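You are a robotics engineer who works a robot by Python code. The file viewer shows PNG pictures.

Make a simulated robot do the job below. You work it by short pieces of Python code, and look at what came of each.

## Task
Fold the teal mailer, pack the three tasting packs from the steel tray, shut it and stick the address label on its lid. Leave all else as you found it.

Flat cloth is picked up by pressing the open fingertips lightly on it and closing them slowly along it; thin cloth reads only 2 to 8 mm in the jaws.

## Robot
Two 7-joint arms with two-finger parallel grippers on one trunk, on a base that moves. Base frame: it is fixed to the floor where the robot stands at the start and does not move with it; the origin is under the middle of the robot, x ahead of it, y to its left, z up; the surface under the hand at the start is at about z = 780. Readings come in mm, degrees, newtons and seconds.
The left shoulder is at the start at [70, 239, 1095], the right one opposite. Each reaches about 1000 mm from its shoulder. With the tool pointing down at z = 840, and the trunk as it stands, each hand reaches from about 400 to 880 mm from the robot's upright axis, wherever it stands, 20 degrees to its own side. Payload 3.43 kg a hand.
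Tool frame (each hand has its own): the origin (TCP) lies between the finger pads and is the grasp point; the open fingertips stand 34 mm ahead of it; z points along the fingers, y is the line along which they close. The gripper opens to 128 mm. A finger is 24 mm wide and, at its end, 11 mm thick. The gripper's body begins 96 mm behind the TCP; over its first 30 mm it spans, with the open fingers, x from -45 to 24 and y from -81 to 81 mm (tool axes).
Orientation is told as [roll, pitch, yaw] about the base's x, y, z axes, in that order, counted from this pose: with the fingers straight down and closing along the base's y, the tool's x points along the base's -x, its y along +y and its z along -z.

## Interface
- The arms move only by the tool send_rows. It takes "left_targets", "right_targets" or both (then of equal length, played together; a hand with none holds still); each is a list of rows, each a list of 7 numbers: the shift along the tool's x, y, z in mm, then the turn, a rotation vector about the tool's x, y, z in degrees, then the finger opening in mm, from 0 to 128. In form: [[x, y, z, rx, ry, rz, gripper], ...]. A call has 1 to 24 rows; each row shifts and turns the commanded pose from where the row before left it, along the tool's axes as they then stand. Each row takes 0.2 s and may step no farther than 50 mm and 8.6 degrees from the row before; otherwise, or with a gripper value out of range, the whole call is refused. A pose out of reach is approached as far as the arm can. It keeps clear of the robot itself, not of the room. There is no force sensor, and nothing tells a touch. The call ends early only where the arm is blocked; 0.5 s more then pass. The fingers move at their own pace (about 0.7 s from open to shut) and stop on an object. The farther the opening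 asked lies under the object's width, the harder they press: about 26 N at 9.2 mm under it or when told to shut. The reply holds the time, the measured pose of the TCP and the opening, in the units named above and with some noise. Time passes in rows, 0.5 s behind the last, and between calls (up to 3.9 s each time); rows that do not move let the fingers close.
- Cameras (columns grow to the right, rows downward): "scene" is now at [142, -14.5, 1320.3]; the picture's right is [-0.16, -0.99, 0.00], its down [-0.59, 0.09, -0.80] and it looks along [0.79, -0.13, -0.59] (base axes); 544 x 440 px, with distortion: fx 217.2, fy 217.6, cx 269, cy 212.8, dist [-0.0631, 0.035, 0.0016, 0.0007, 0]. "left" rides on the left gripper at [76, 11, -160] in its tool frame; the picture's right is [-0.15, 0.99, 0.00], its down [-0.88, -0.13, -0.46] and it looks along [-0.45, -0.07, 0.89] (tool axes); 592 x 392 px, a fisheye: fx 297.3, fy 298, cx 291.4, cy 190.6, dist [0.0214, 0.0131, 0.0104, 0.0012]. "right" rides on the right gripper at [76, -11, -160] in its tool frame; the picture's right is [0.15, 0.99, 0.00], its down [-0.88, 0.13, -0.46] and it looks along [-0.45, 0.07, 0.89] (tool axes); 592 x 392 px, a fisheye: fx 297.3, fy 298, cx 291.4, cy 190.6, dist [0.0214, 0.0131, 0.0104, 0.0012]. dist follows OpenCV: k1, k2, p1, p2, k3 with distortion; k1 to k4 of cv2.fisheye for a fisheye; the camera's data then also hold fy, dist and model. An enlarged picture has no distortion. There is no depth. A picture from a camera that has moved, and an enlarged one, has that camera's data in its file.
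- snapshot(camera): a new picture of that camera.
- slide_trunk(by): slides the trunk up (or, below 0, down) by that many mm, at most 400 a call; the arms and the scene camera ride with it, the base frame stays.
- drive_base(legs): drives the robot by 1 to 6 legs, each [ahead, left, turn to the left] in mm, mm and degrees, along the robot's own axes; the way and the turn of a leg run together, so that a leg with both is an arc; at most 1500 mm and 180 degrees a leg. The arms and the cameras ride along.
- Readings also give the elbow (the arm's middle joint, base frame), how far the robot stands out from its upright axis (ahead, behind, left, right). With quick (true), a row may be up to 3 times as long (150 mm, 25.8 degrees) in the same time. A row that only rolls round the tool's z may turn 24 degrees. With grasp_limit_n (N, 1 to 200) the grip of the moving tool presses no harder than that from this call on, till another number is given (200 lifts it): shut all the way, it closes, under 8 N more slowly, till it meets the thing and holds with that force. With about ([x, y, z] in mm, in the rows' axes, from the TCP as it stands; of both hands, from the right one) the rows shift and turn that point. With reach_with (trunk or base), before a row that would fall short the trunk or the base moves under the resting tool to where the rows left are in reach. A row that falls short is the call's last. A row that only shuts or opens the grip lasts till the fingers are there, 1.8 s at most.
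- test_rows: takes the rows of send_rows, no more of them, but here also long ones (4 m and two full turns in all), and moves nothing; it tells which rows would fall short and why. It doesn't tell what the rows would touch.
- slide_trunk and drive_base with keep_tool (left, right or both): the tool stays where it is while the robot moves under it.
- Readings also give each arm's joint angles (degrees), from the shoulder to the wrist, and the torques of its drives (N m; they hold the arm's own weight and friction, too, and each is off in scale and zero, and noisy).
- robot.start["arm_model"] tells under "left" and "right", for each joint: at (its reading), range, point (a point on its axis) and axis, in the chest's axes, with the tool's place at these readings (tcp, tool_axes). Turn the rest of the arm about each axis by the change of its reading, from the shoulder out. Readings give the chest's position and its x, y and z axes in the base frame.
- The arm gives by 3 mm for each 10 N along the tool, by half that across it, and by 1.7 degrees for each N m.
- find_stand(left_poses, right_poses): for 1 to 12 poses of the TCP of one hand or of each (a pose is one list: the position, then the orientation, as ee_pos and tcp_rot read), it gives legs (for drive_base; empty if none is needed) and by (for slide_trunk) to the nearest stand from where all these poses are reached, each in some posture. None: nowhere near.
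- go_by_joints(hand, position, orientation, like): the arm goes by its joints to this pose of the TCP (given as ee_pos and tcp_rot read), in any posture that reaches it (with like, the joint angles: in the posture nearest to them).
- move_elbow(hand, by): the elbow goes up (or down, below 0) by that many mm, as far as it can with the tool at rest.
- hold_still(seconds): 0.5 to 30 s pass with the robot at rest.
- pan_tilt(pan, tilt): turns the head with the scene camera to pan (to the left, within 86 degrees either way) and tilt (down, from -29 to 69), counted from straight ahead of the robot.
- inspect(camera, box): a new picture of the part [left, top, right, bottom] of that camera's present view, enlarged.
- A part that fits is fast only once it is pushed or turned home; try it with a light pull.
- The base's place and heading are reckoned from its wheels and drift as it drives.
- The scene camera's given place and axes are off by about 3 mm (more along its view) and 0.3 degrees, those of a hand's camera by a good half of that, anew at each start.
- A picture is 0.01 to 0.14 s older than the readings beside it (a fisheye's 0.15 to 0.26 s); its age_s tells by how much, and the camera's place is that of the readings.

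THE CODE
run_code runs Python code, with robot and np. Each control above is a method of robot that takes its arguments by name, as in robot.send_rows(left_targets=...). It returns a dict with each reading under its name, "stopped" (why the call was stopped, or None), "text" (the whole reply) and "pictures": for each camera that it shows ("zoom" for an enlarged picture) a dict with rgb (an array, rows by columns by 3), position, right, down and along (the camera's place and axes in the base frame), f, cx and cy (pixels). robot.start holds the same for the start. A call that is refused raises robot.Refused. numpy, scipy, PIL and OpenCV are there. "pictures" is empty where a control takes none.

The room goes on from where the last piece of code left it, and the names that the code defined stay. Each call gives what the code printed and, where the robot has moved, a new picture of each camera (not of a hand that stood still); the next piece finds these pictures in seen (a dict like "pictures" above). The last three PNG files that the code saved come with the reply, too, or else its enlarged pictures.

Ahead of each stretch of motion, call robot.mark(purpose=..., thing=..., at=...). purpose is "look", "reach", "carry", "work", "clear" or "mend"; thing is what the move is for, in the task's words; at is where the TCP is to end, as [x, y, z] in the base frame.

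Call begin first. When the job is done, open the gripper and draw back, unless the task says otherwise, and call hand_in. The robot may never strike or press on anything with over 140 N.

Request:
begin()

```text
The code runs in /workdir/runs/start0.
time_s: 0.0
left_ee_pos: [661.8, 153.6, 1030.6]
left_tcp_rot: [0.1, 0.2, 0.2]
left_grip_width: 128.1
left_joint angles: [92.5, 25.4, -65.8, 83.5, 89.2, -115.3, 58.4]
left_joint torques: [29.42, -1.0, 11.11, -0.13, -0.35, 0.08, -0.12]
left_elbow: [469.7, 398.3, 1126.9]
right_ee_pos: [454.3, -259.2, 1013.5]
right_tcp_rot: [0.0, 0.1, 0.0]
right_grip_width: 128.2
right_joint angles: [87.5, 49.8, -57.5, 126.6, -72.1, 115.1, -99.7]
right_joint torques: [28.14, -1.65, 11.23, -1.11, -0.04, -0.1, 0.08]
right_elbow: [368.1, -550.1, 1096.7]
trunk travel left (down, up): [-575.0, 365.0]
robot x, y, heading: [-1.9, 1.8, 0.1]
stands out: [717.0, 299.0, 481.0, 631.0]
chest position: [5.1, -0.7, 1094.3]
chest axes: [[1.0, 0.0, -0.0043], [0.0, 1.0, 0.0006], [0.0043, -0.0006, 1.0]]
head pan, tilt: [-9.0, 36.2]
at 0 s; pictures: scene, right, left
```

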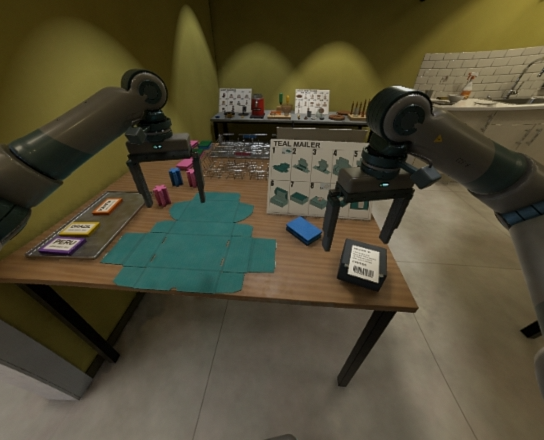

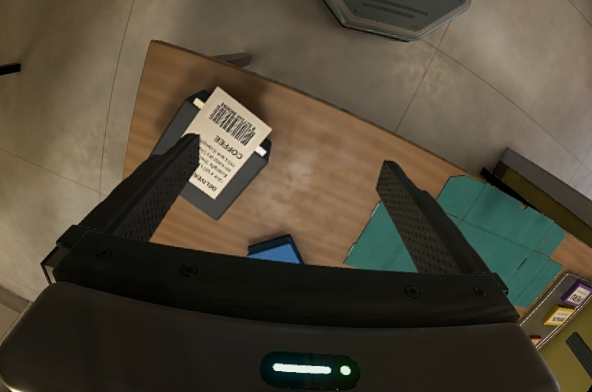

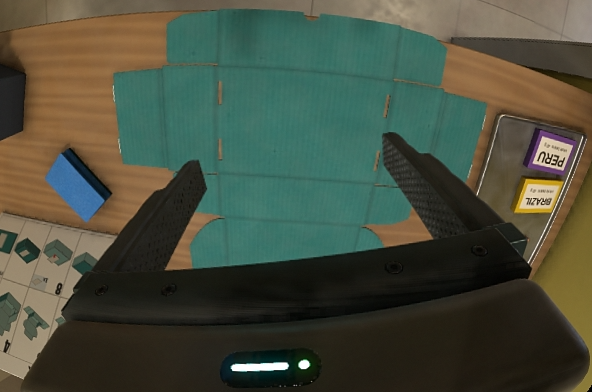

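```python
from PIL import Image
import cv2, json
print(robot.start.keys())
for k,v in robot.start['pictures'].items():
    print(k,{a:(b if a!='rgb' else b.shape) for a,b in v.items()})
print(robot.start['arm_model'])
r=robot.inspect(camera='scene',box=[262,130,372,222])
Image.fromarray(r['pictures']['zoom']['rgb']).save('a.png')
print(r['text'])
print({a:(b if a!='rgb' else b.shape) for a,b in r['pictures']['zoom'].items()})
r=robot.inspect(camera='scene',box=[95,180,285,305])
Image.fromarray(r['pictures']['zoom']['rgb']).save('b.png')
r=robot.inspect(camera='scene',box=[15,180,155,270])
Image.fromarray(r['pictures']['zoom']['rgb']).save('c.png')
```

```text
dict_keys(['stopped', 'text', 'time_s', 'left_ee_pos', 'left_tcp_rot', 'left_grip_width', 'left_joint angles', 'left_joint torques', 'left_elbow', 'right_ee_pos', 'right_tcp_rot', 'right_grip_width', 'right_joint angles', 'right_joint torques', 'right_elbow', 'trunk travel left (down, up)', 'robot x, y, heading', 'stands out', 'chest position', 'chest axes', 'head pan, tilt', 'pictures', 'arm_model'])
scene {'position': array([ 142. ,  -14.5, 1320.3]), 'right': array([-1.566e-01, -9.877e-01,  1.000e-04]), 'down': array([-0.5862,  0.0929, -0.8049]), 'along': array([ 0.7949, -0.1261, -0.5935]), 'f': 217.2, 'cx': 269.0, 'cy': 212.8, 'fy': 217.6, 'dist': array([-0.0631,  0.035 ,  0.0016,  0.0007,  0.    ]), 'model': 'radial', 'age_s': 0.137, 'rgb': (440, 544, 3)}
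right {'position': array([ 378. , -270.2, 1172.5]), 'right': array([-1.470e-01,  9.891e-01,  4.000e-04]), 'down': array([0.8811, 0.1307, 0.4544]), 'along': array([ 0.4495,  0.0672, -0.8907]), 'f': 297.3, 'cx': 291.4, 'cy': 190.6, 'fy': 298.0, 'dist': array([0.0214, 0.0131, 0.0104, 0.0012]), 'model': 'fisheye', 'age_s': 0.223, 'rgb': (392, 592, 3)}
left {'position': array([ 585. ,  165.7, 1190.9]), 'right': array([0.1456, 0.9894, 0.002 ]), 'down': array([ 0.8803, -0.1304,  0.4561]), 'along': array([ 0.4516, -0.0647, -0.8899]), 'f': 297.3, 'cx': 291.4, 'cy': 190.6, 'fy': 298.0, 'dist': array([0.0214, 0.0131, 0.0104, 0.0012]), 'model': 'fisheye', 'age_s': 0.25, 'rgb': (392, 592, 3)}
{'left': {'at': [92.52, 25.43, -65.77, 83.49, 89.24, -115.31, 58.4], 'range': [[-66.0, 170.0], [-23.0, 147.0], [-147.0, 147.0], [2.0, 144.0], [-164.0, 164.0], [-115.0, 115.0], [-172.0, 172.0]], 'point': [[65.3, 164.0, 0.5], [65.3, 240.1, 0.5], [181.2, 295.3, 6.1], [463.8, 397.2, 33.1], [542.5, 331.3, 79.4], [650.3, 155.2, 178.1], [650.7, 155.2, 123.1]], 'axis': [[0.0, -1.0, 0.0006], [-0.0483, 0.0006, 0.9988], [-0.9021, -0.4294, -0.0434], [0.2201, -0.3711, -0.9021], [-0.4712, 0.7693, -0.4314], [-0.8512, -0.5248, -0.0063], [-0.0076, 0.0003, 1.0]], 'slides': [False, False, False, False, False, False, False], 'tcp': [652.1, 155.1, -57.9], 'tool_axes': [[-1.0, -0.001, -0.0076], [-0.001, 1.0, -0.0003], [0.0076, -0.0003, -1.0]]}, 'right': {'at': [87.51, 49.83, -57.53, 126.62, -72.15, 115.12, -99.71], 'range': [[-66.0, 170.0], [-23.0, 147.0], [-147.0, 147.0], [2.0, 144.0], [-164.0, 164.0], [-115.0, 115.0], [-172.0, 172.0]], 'point': [[65.3, -162.6, 0.7], [65.3, -238.8, 0.8], [148.1, -337.0, -2.4], [363.1, -548.3, 6.9], [409.0, -461.6, 61.9], [443.2, -257.2, 159.1], [443.7, -257.3, 104.1]], 'axis': [[0.0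, -1.0, 0.0006], [-0.0391, -0.0006, -0.9992], [0.6446, -0.7641, -0.0248], [-0.3769, -0.3458, 0.8593], [0.1493, 0.8929, 0.4248], [-0.9857, 0.1685, -0.0078], [0.0077, -0.0009, -1.0]], 'slides': [False, False, False, False, False, False, False], 'tcp': [445.0, -257.4, -76.8], 'tool_axes': [[-1.0, -0.0002, -0.0077], [-0.0002, 1.0, -0.0009], [0.0077, -0.0009, -1.0]]}}
4.71 times; it has an f, cx and cy of its own
{'position': array([ 142. ,  -14.5, 1320.3]), 'right': array([-1.566e-01, -9.877e-01,  1.000e-04]), 'down': array([-0.5862,  0.0929, -0.8049]), 'along': array([ 0.7949, -0.1261, -0.5935]), 'f': 1024.0, 'cx': 40.9, 'cy': 398.2, 'age_s': 0.137, 'rgb': (442, 544, 3)}
at 0 s; pictures: a.png, b.png, c.png
```

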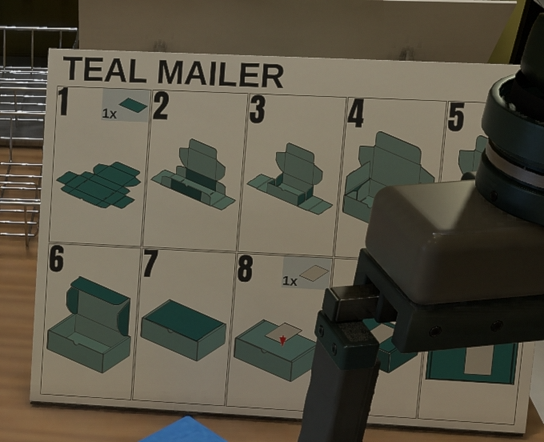

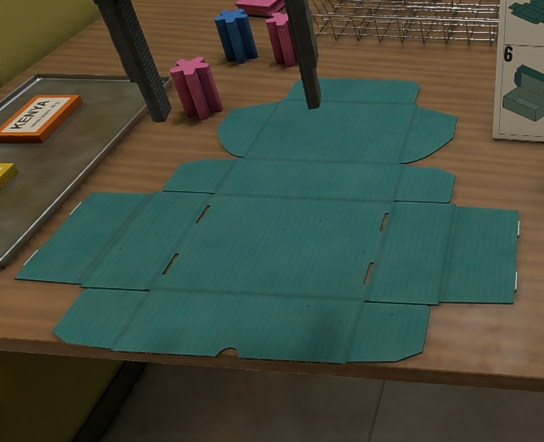

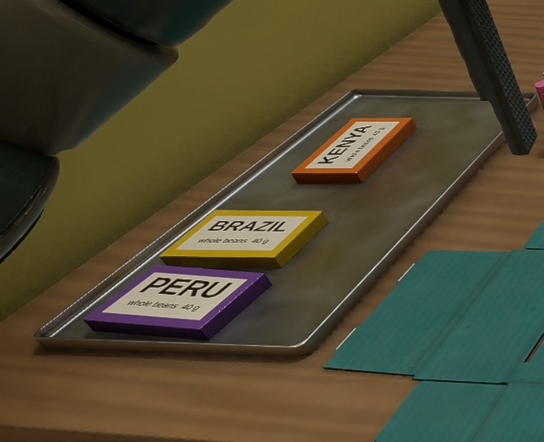

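```python
def Z(cam,box,name=None,scale=1):
    r=robot.inspect(camera=cam,box=box)
    p=r['pictures']['zoom']
    if name:
        im=Image.fromarray(p['rgb'])
        if scale!=1: im=im.resize((int(im.width*scale),int(im.height*scale)),Image.LANCZOS)
        im.save(name)
    return p
p=Z('scene',[270,145,335,182],'a.png',2)
p=Z('scene',[270,180,335,217],'b.png',2)
p=Z('scene',[315,145,380,220],'c.png',2)
```

```text
at 0 s; pictures: a.png, b.png, c.png
```

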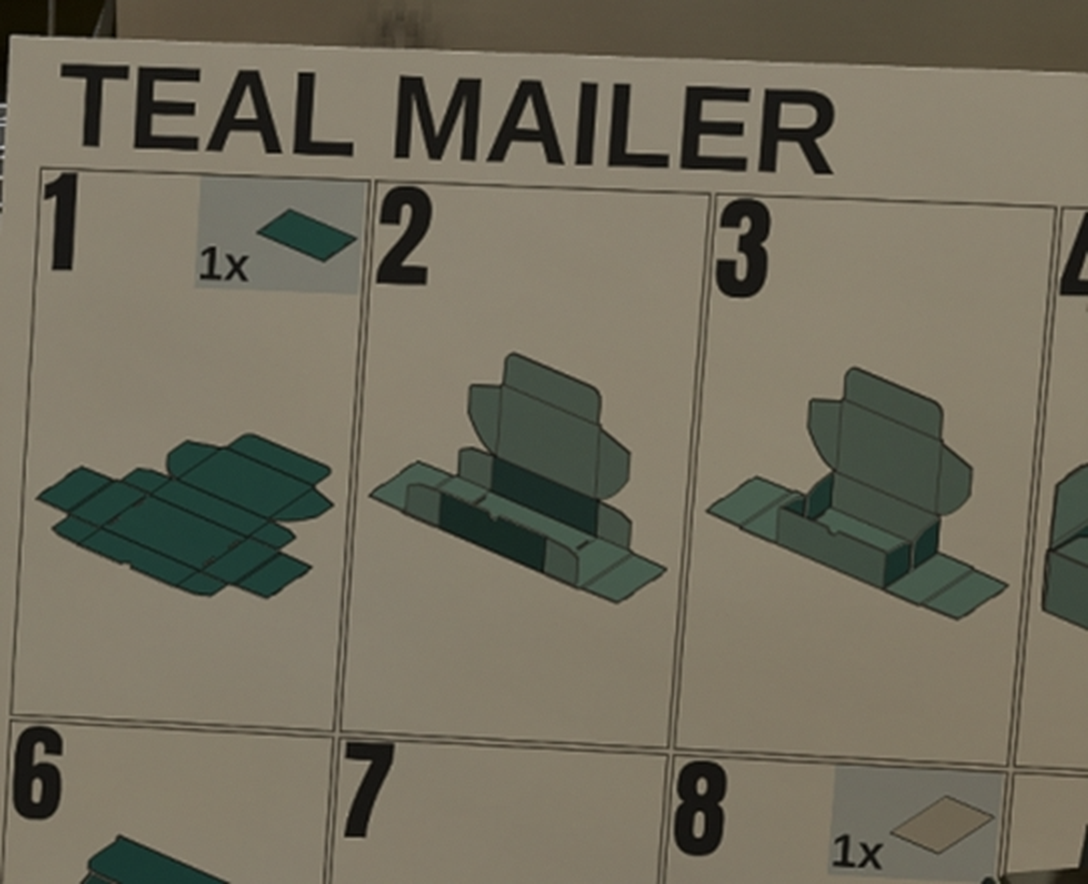

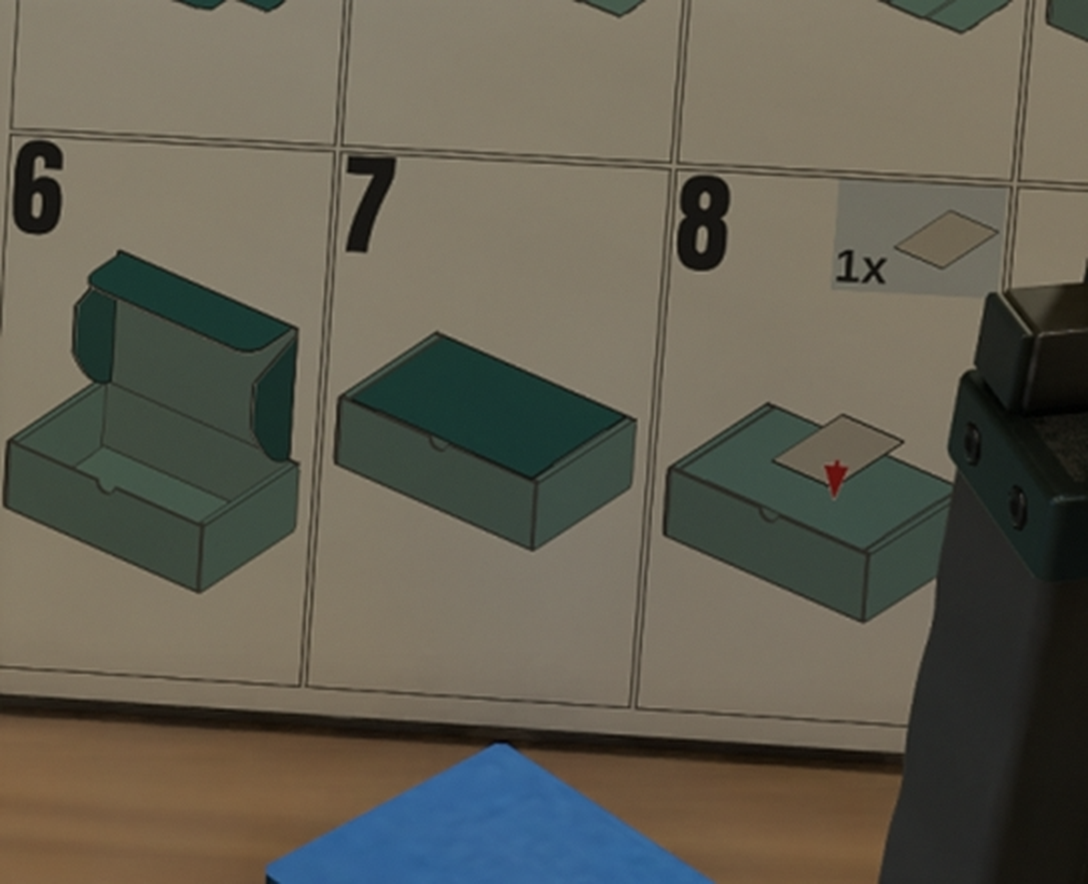

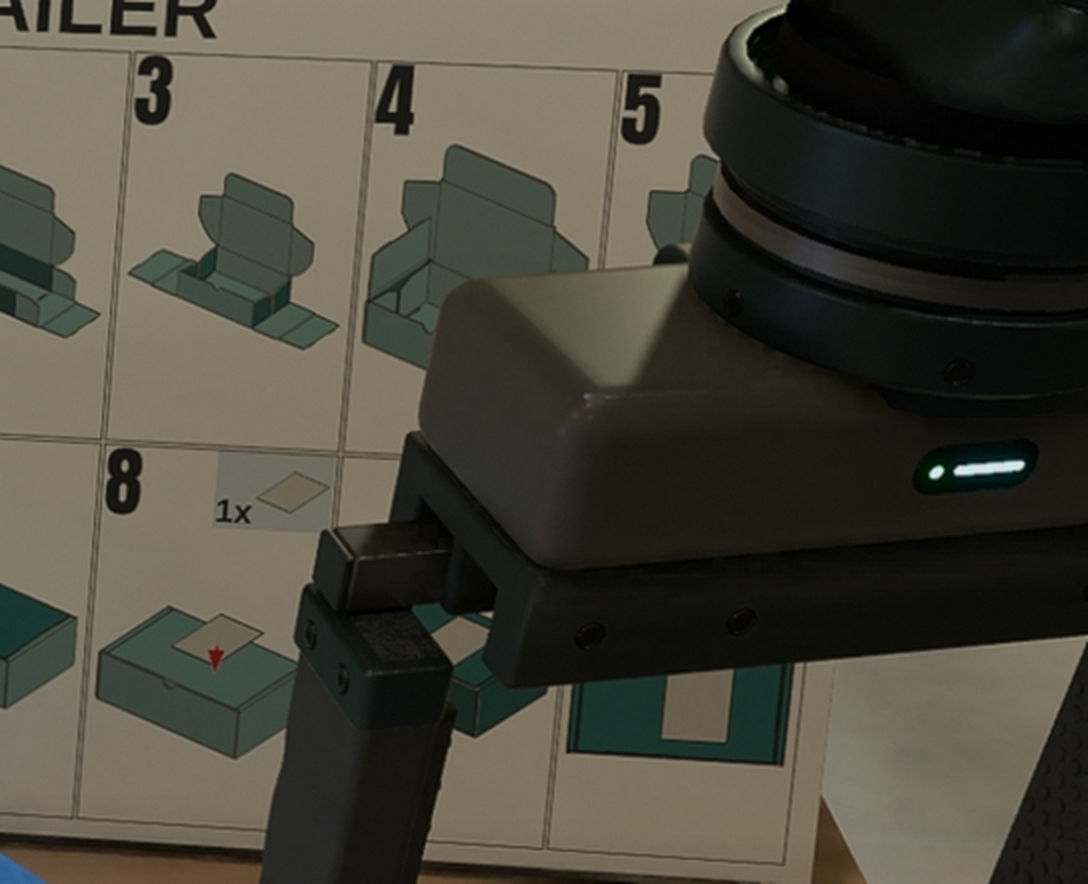

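```python
p=Z('left',[0,200,130,380],'a.png',2)
p=Z('right',[130,70,300,240],'b.png',2)
p=Z('scene',[320,220,410,300],'c.png',2)
```

```text
at 0 s; pictures: a.png, b.png, c.png
```

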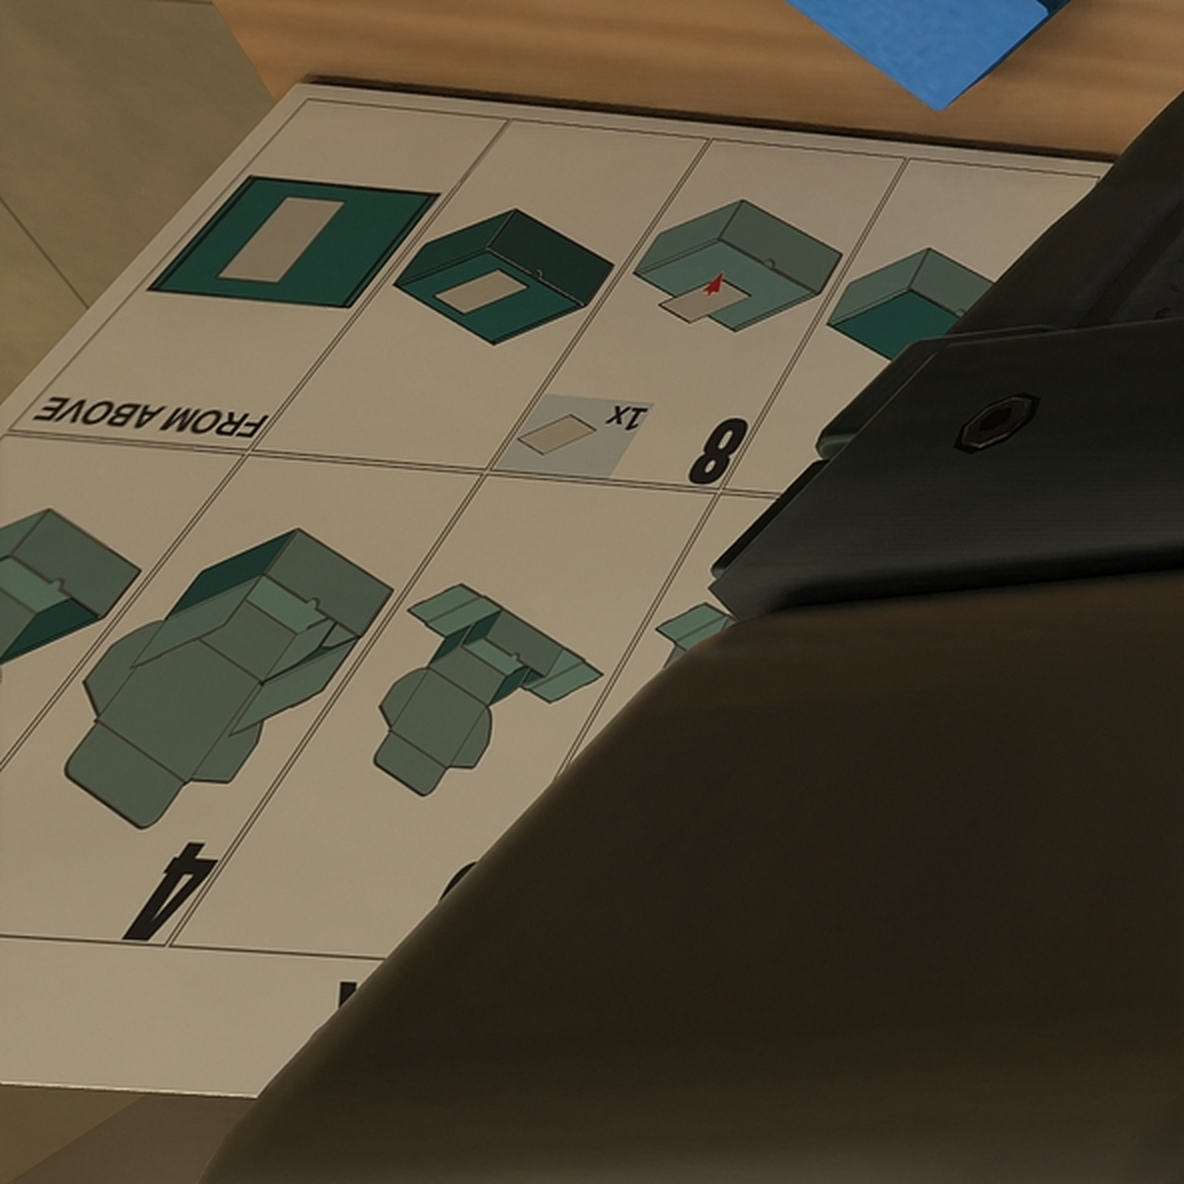

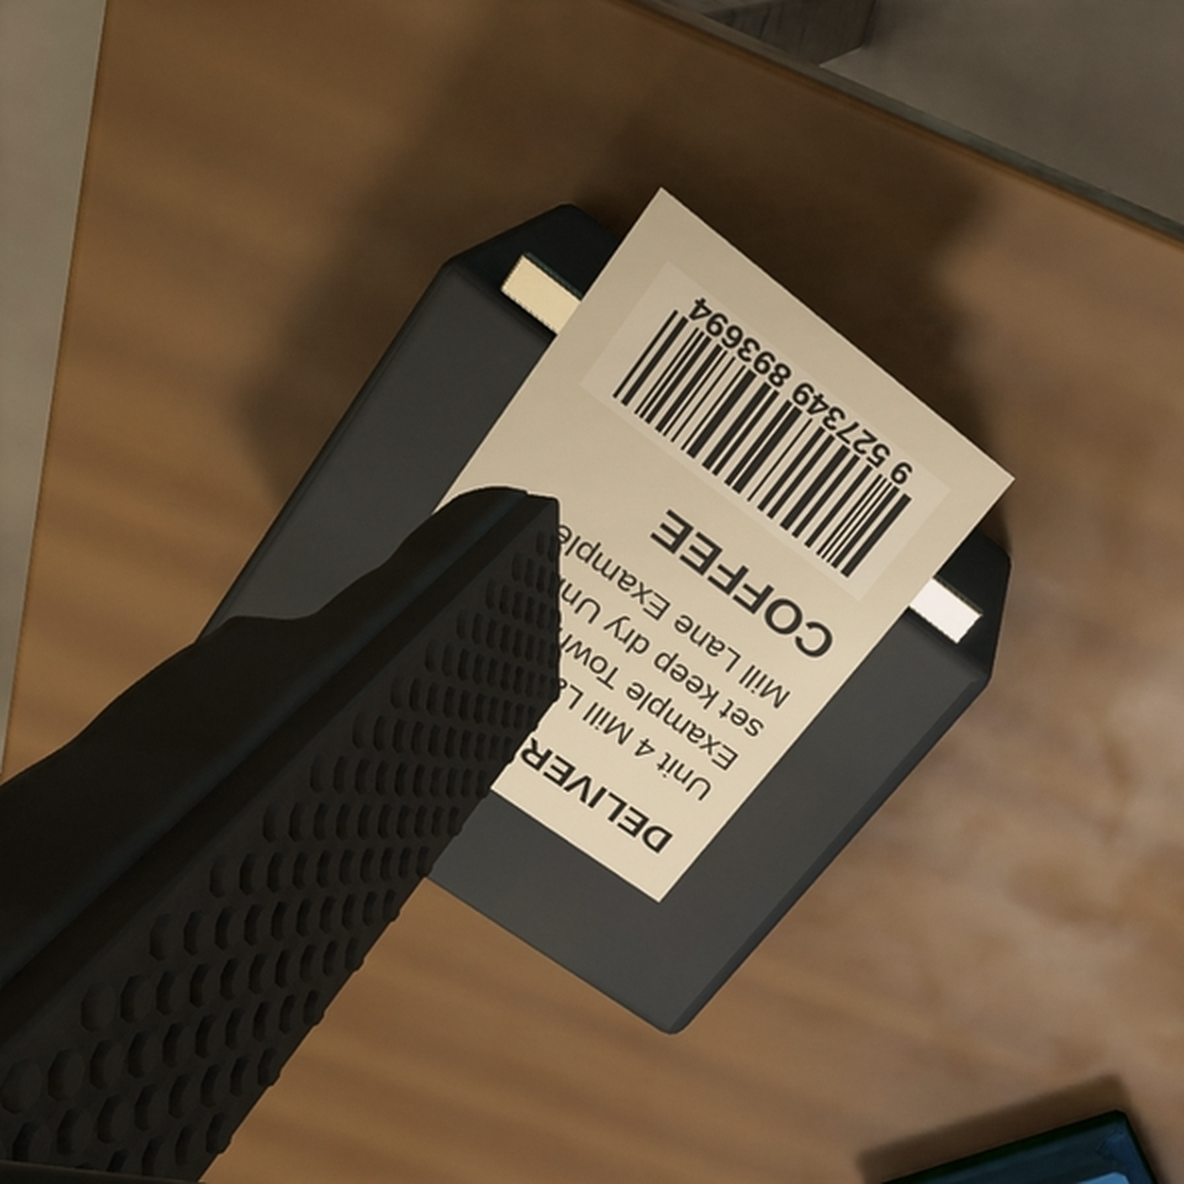

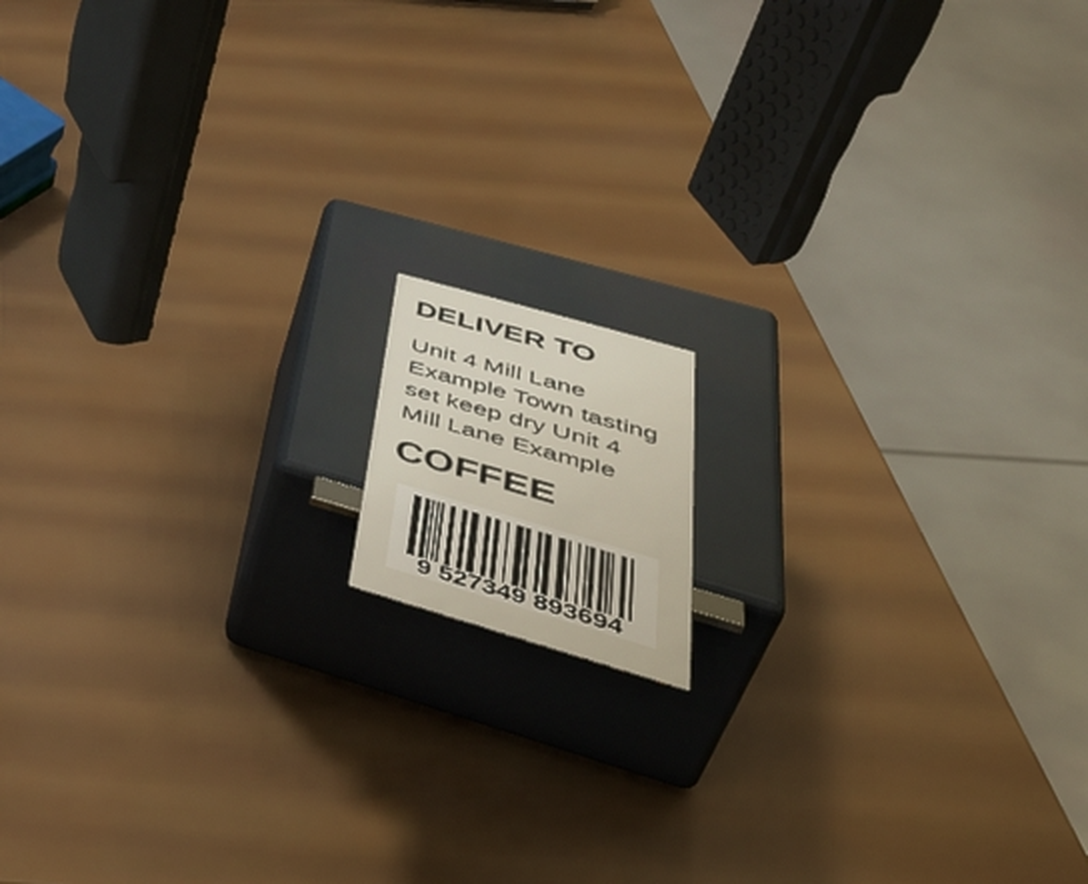

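```python
from scipy.spatial.transform import Rotation as Rot
from PIL import ImageDraw
def camR(p): 
    M=np.stack([p['right'],p['down'],p['along']],1)
    u,s,vt=np.linalg.svd(M); return u@vt
def proj(p,X):
    X=np.asarray(X,float); sh=X.shape[:-1]; X=X.reshape(-1,3)
    c=(X-p['position'])@camR(p)
    x=c[:,0]/c[:,2]; y=c[:,1]/c[:,2]
    m=p.get('model'); fy=p.get('fy',p['f'])
    if m=='radial':
        k1,k2,p1,p2,k3=p['dist']; r2=x*x+y*y; d=1+k1*r2+k2*r2**2+k3*r2**3
        x,y=x*d+2*p1*x*y+p2*(r2+2*x*x), y*d+p1*(r2+2*y*y)+2*p2*x*y
    elif m=='fisheye':
        k=p['dist']; r=np.hypot(c[:,0],c[:,1]); th=np.arctan2(r,c[:,2])
        td=th*(1+k[0]*th**2+k[1]*th**4+k[2]*th**6+k[3]*th**8)
        x=c[:,0]/np.maximum(r,1e-9)*td; y=c[:,1]/np.maximum(r,1e-9)*td
    return np.stack([x*p['f']+p['cx'],y*fy+p['cy']],1).reshape(sh+(2,))
def ray(p,uv):
    u,v=uv; fy=p.get('fy',p['f']); m=p.get('model')
    K=np.array([[p['f'],0,p['cx']],[0,fy,p['cy']],[0,0,1.]])
    pt=np.array([[[u,v]]],float)
    if m=='radial': x,y=cv2.undistortPoints(pt,K,np.array(p['dist']))[0,0]
    elif m=='fisheye': x,y=cv2.fisheye.undistortPoints(pt,K,np.array(p['dist']))[0,0]
    else: x,y=(u-p['cx'])/p['f'],(v-p['cy'])/fy
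    d=camR(p)@np.array([x,y,1.]); return d/np.linalg.norm(d)
def onz(p,uv,z):
    d=ray(p,uv); return p['position']+d*(z-p['position'][2])/d[2]
def tri(obs):
    A=np.zeros((3,3)); b=np.zeros(3)
    for p,uv in obs:
        d=ray(p,uv); M=np.eye(3)-np.outer(d,d); A+=M; b+=M@p['position']
    X=np.linalg.solve(A,b)
    return X,[float(np.linalg.norm(np.cross(X-p['position'],ray(p,uv)))) for p,uv in obs]
def topview(ps,xr,yr,z,res=2,grid=20,name=None):
    # up = +x, left = +y
    if isinstance(ps,dict): ps=[ps]
    xs=xr[1]-np.arange(int((xr[1]-xr[0])*res))/res; ys=yr[1]-np.arange(int((yr[1]-yr[0])*res))/res
    X,Y=np.meshgrid(xs,ys,indexing='ij'); P=np.stack([X,Y,np.full_like(X,z)],-1)
    out=np.zeros(X.shape+(3,),np.uint8)
    for p in ps:
        uv=proj(p,P).astype(np.float32); h,w=p['rgb'].shape[:2]
        im=cv2.remap(p['rgb'],uv[...,0],uv[...,1],cv2.INTER_CUBIC)
        ok=(uv[...,0]>1)&(uv[...,0]<w-2)&(uv[...,1]>1)&(uv[...,1]<h-2)
        out[ok]=im[ok]
    out=np.clip((out/255.)**0.7*255,0,255).astype(np.uint8)
    im=Image.fromarray(out); d=ImageDraw.Draw(im)
    if grid:
        for x in range(int(np.ceil(xr[0]/grid))*grid,int(xr[1]),grid):
            r=(xr[1]-x)*res; d.line([(0,r),(8,r)],fill='yellow'); d.text((10,r-5),str(x),fill='yellow')
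            for y in range(int(np.ceil(yr[0]/grid))*grid,int(yr[1]),grid):
                c=(yr[1]-y)*res; d.ellipse([c-1,r-1,c+1,r+1],fill='yellow')
        for y in range(int(np.ceil(yr[0]/grid))*grid,int(yr[1]),grid):
            c=(yr[1]-y)*res; d.line([(c,0),(c,8)],fill='yellow'); d.text((c-8,10),str(y),fill='yellow')
    if name: im.save(name)
    return im
S0=[Z('scene',b) for b in ([95,225,190,300],[180,225,285,305],[120,185,200,245],[190,185,275,250])]
S0.insert(0,robot.start['pictures']['scene'])
L0=[Z('left',b) for b in ([100,0,250,150],[230,0,380,150],[360,0,510,150],[100,120,250,270],[230,120,380,270],[360,120,510,270])]
L0.insert(0,robot.start['pictures']['left'])
topview(S0,(400,920),(-140,480),782,2,20,'a.png')
topview(L0,(400,920),(-140,480),782,2,20,'b.png')
```

```text
at 0 s; pictures: a.png, b.png
```

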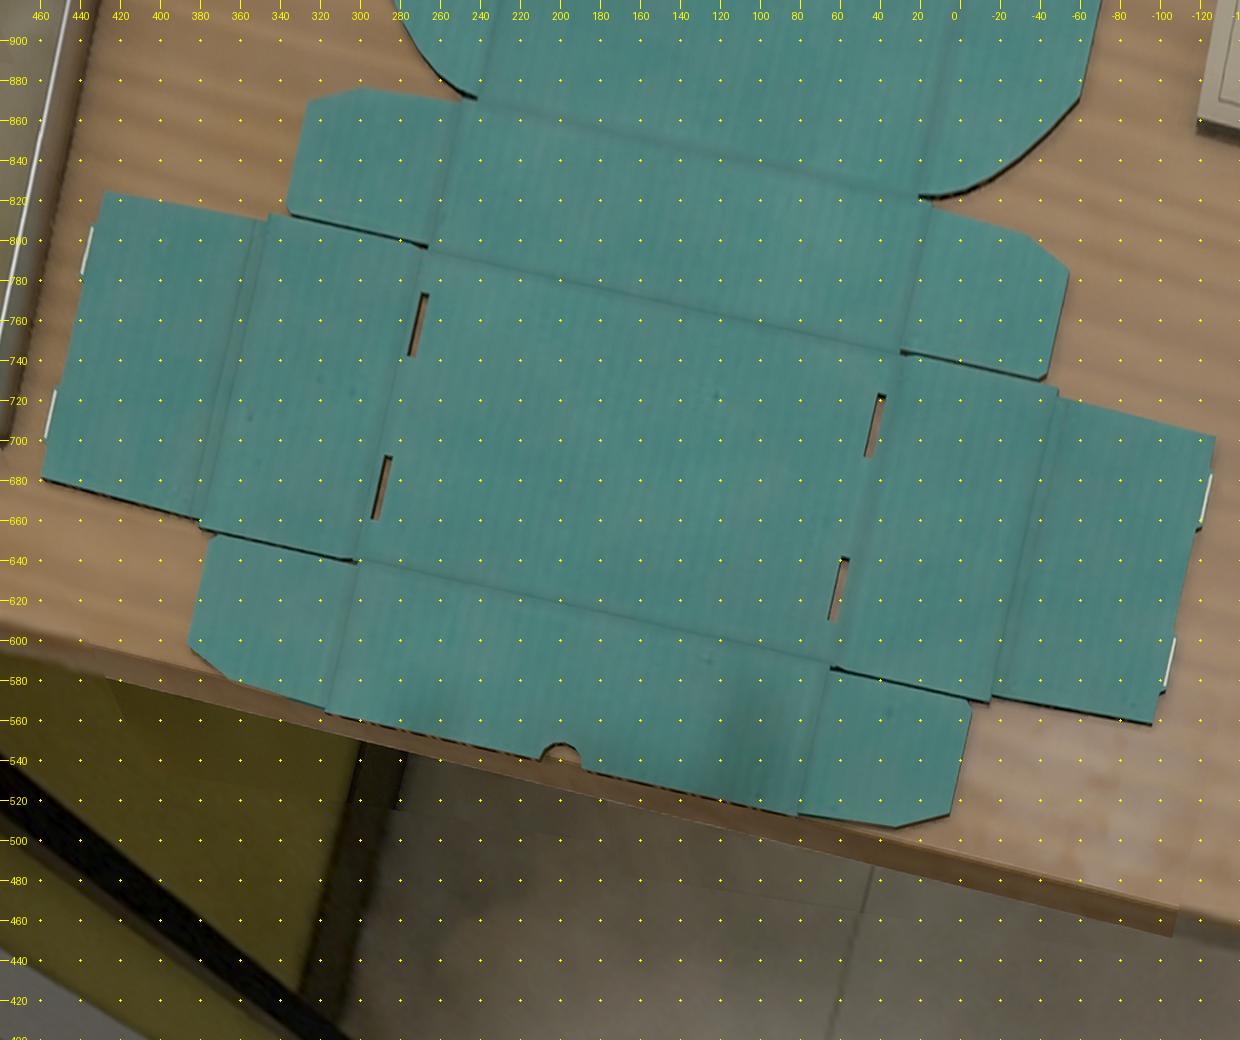

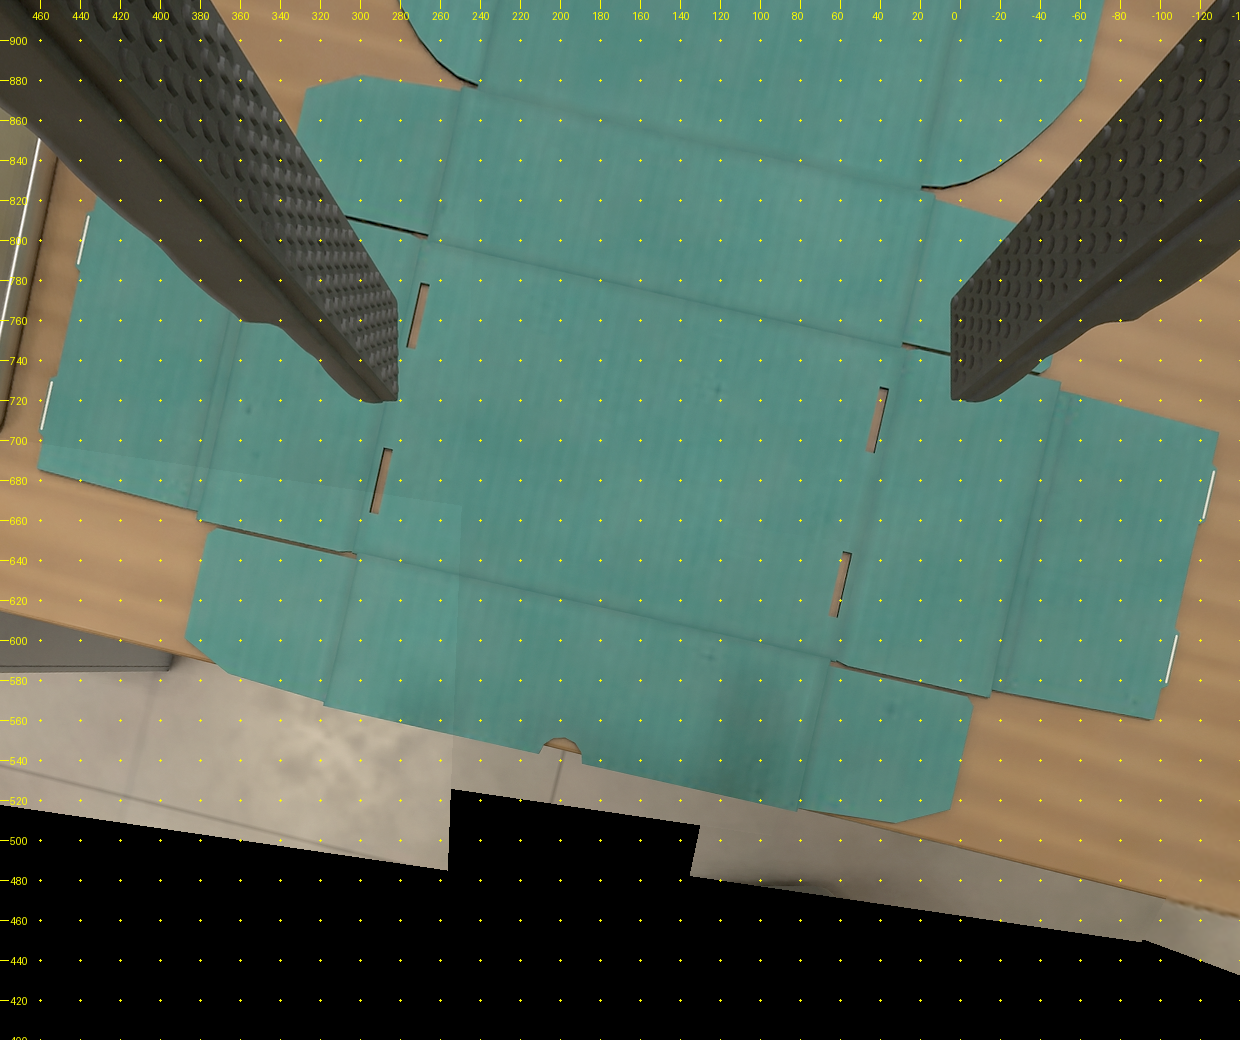

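```python
def frameM(o,yaw):
    T=np.eye(4); T[:3,:3]=Rot.from_euler('z',yaw,degrees=True).as_matrix(); T[:3,3]=o; return T
def planeview(ps,O,A,B,ar,br,res=2,grid=20,name=None,gam=0.7):
    # picture: up = +A, left = +B
    if isinstance(ps,dict): ps=[ps]
    xs=ar[1]-np.arange(int((ar[1]-ar[0])*res))/res; ys=br[1]-np.arange(int((br[1]-br[0])*res))/res
    X,Y=np.meshgrid(xs,ys,indexing='ij'); P=np.array(O)+X[...,None]*np.array(A)+Y[...,None]*np.array(B)
    out=np.zeros(X.shape+(3,),np.uint8)
    for p in ps:
        uv=proj(p,P).astype(np.float32); h,w=p['rgb'].shape[:2]
        im=cv2.remap(p['rgb'],uv[...,0],uv[...,1],cv2.INTER_CUBIC)
        ok=(uv[...,0]>1)&(uv[...,0]<w-2)&(uv[...,1]>1)&(uv[...,1]<h-2)&((P-p['position'])@p['along']>0)
        out[ok]=im[ok]
    out=np.clip((out/255.)**gam*255,0,255).astype(np.uint8)
    im=Image.fromarray(out); d=ImageDraw.Draw(im)
    if grid:
        for x in range(int(np.ceil(ar[0]/grid))*grid,int(ar[1]),grid):
            r=(ar[1]-x)*res; d.line([(0,r),(8,r)],fill='yellow'); d.text((10,r-5),str(x),fill='yellow')
            for y in range(int(np.ceil(br[0]/grid))*grid,int(br[1]),grid):
                c=(br[1]-y)*res; d.ellipse([c-1,r-1,c+1,r+1],fill='yellow')
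        for y in range(int(np.ceil(br[0]/grid))*grid,int(br[1]),grid):
            c=(br[1]-y)*res; d.line([(c,0),(c,8)],fill='yellow'); d.text((c-8,10),str(y),fill='yellow')
    if name: im.save(name)
    return im
def bview(ps,T,ar,br,z=0,res=2,grid=20,name=None,gam=0.7):
    return planeview(ps,T[:3,3]+z*T[:3,2],T[:3,0],T[:3,1],ar,br,res,grid,name,gam)
# slots, from left cam picture
sl=np.array([[762.2,271.2],[679.8,289.7],[710.3,41.0],[628,59.7]])
c=sl.mean(0); v=(sl[0]+sl[1]-sl[2]-sl[3])/2; yaw=np.degrees(np.arctan2(-v[0],v[1])); print(c,yaw,np.linalg.norm(v))
TB0=frameM([c[0],c[1],780],yaw)
S0+= [Z('scene',[160,180,262,235])]
bview(S0,TB0,(-200,440),(-330,330),2,1.8,20,'a.png')
bview(L0,TB0,(-180,200),(-320,320),2,2,20,'b.png')
topview([S0[0]]+[Z('scene',b) for b in ([0,140,150,300],[130,130,280,300],[260,130,420,320])],(300,1500),(-550,850),782,0.85,50,'c.png')
```

```text
[695.075 165.4  ] -12.698750086661613 235.86952431376125
at 0 s; pictures: a.png, b.png, c.png
```

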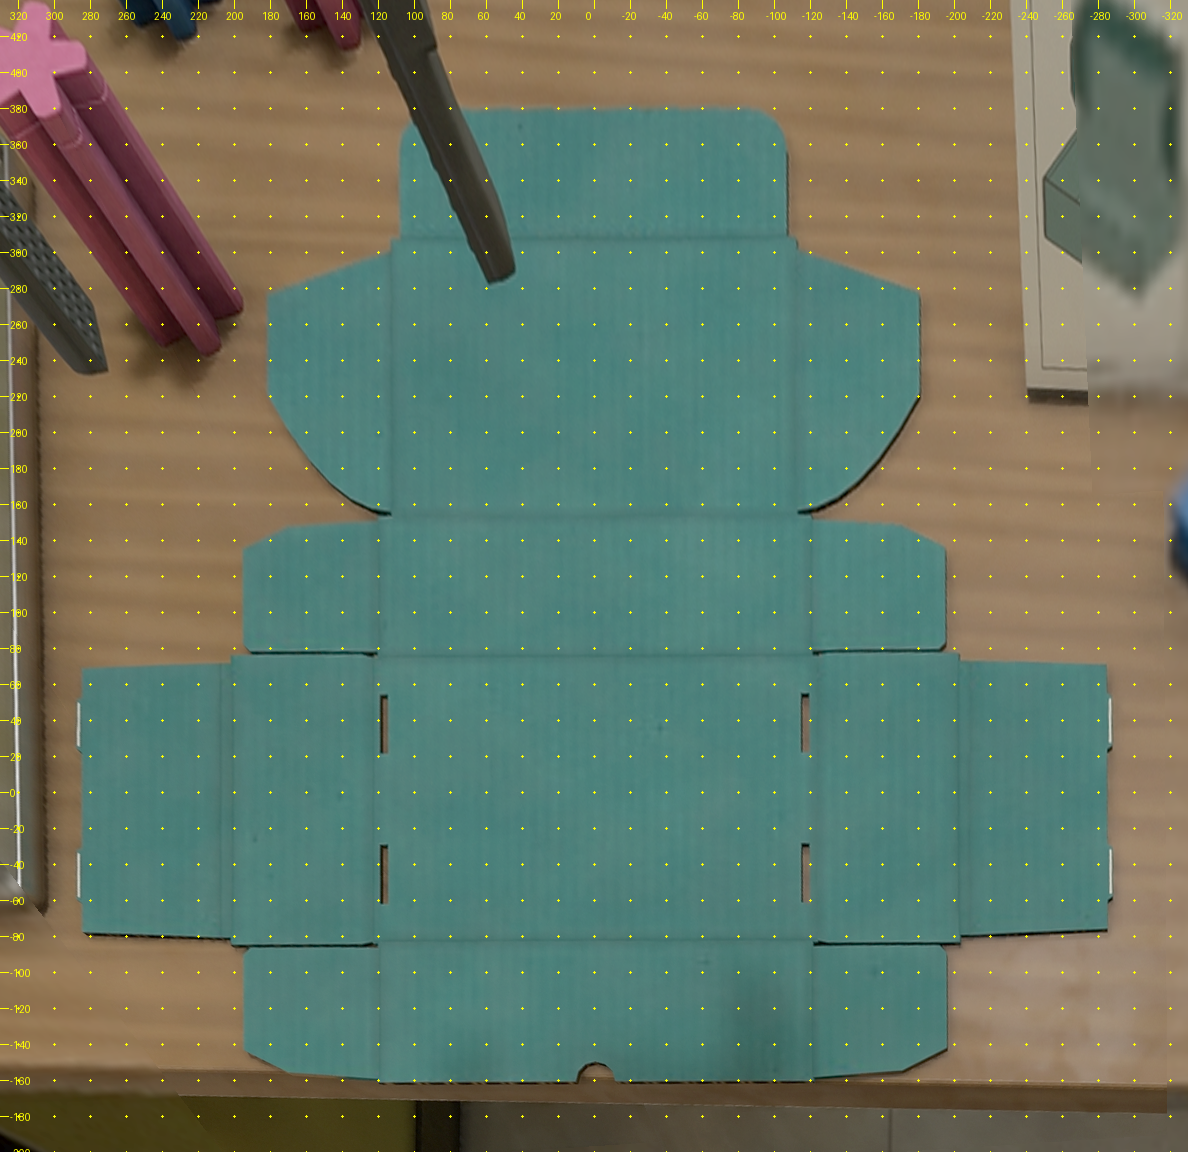

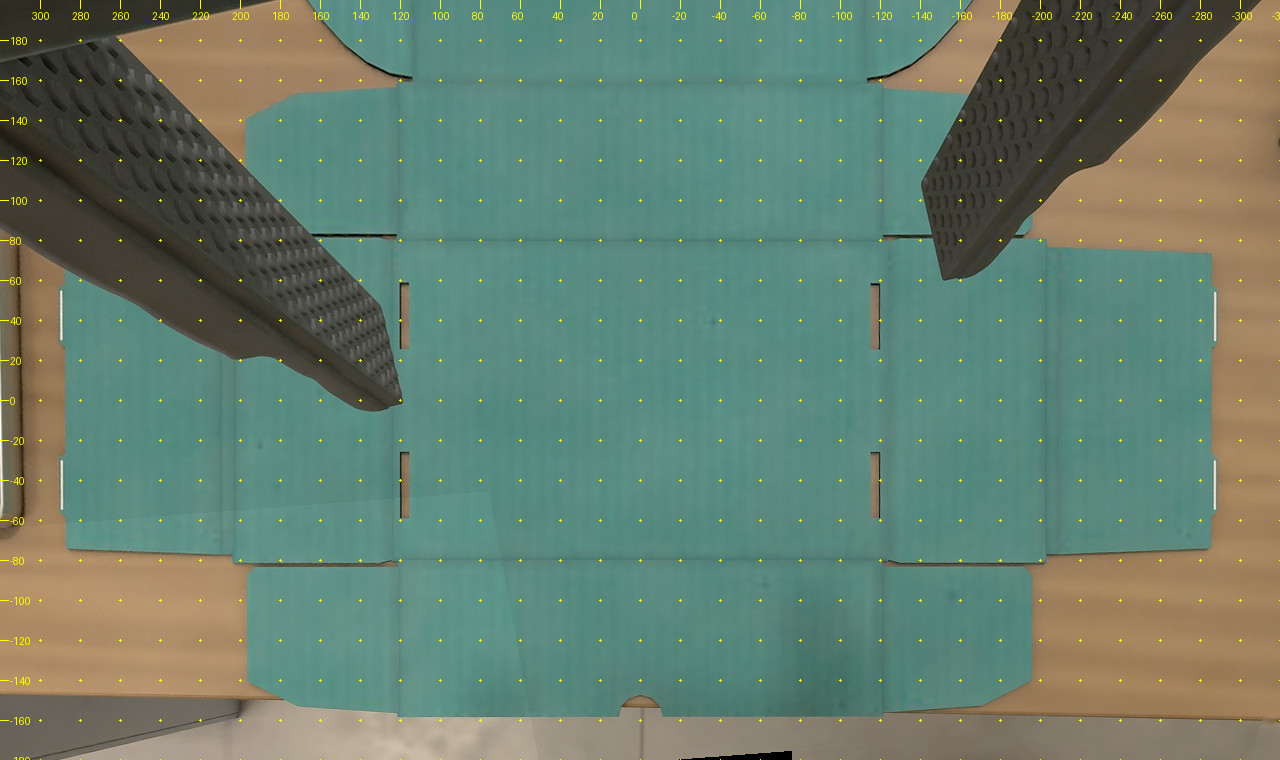

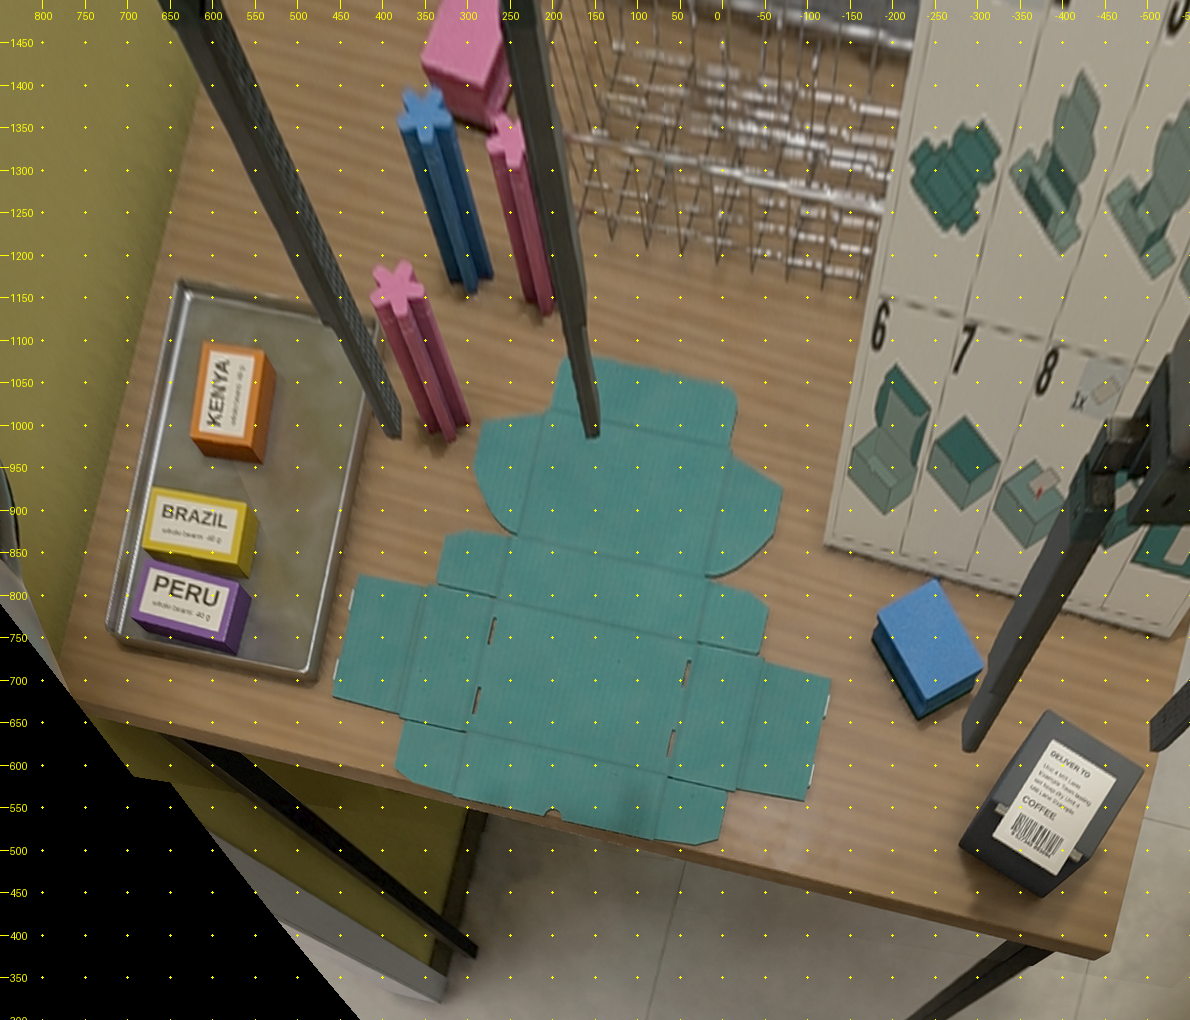

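```python
pa=Z('scene',[0,250,190,440],'a.png',1.6)
pb=Z('left',[420,0,592,130],'b.png',1.6)
pc=Z('right',[300,0,592,260],'c.png',1.6)
```

```text
at 0 s; pictures: a.png, b.png, c.png
```

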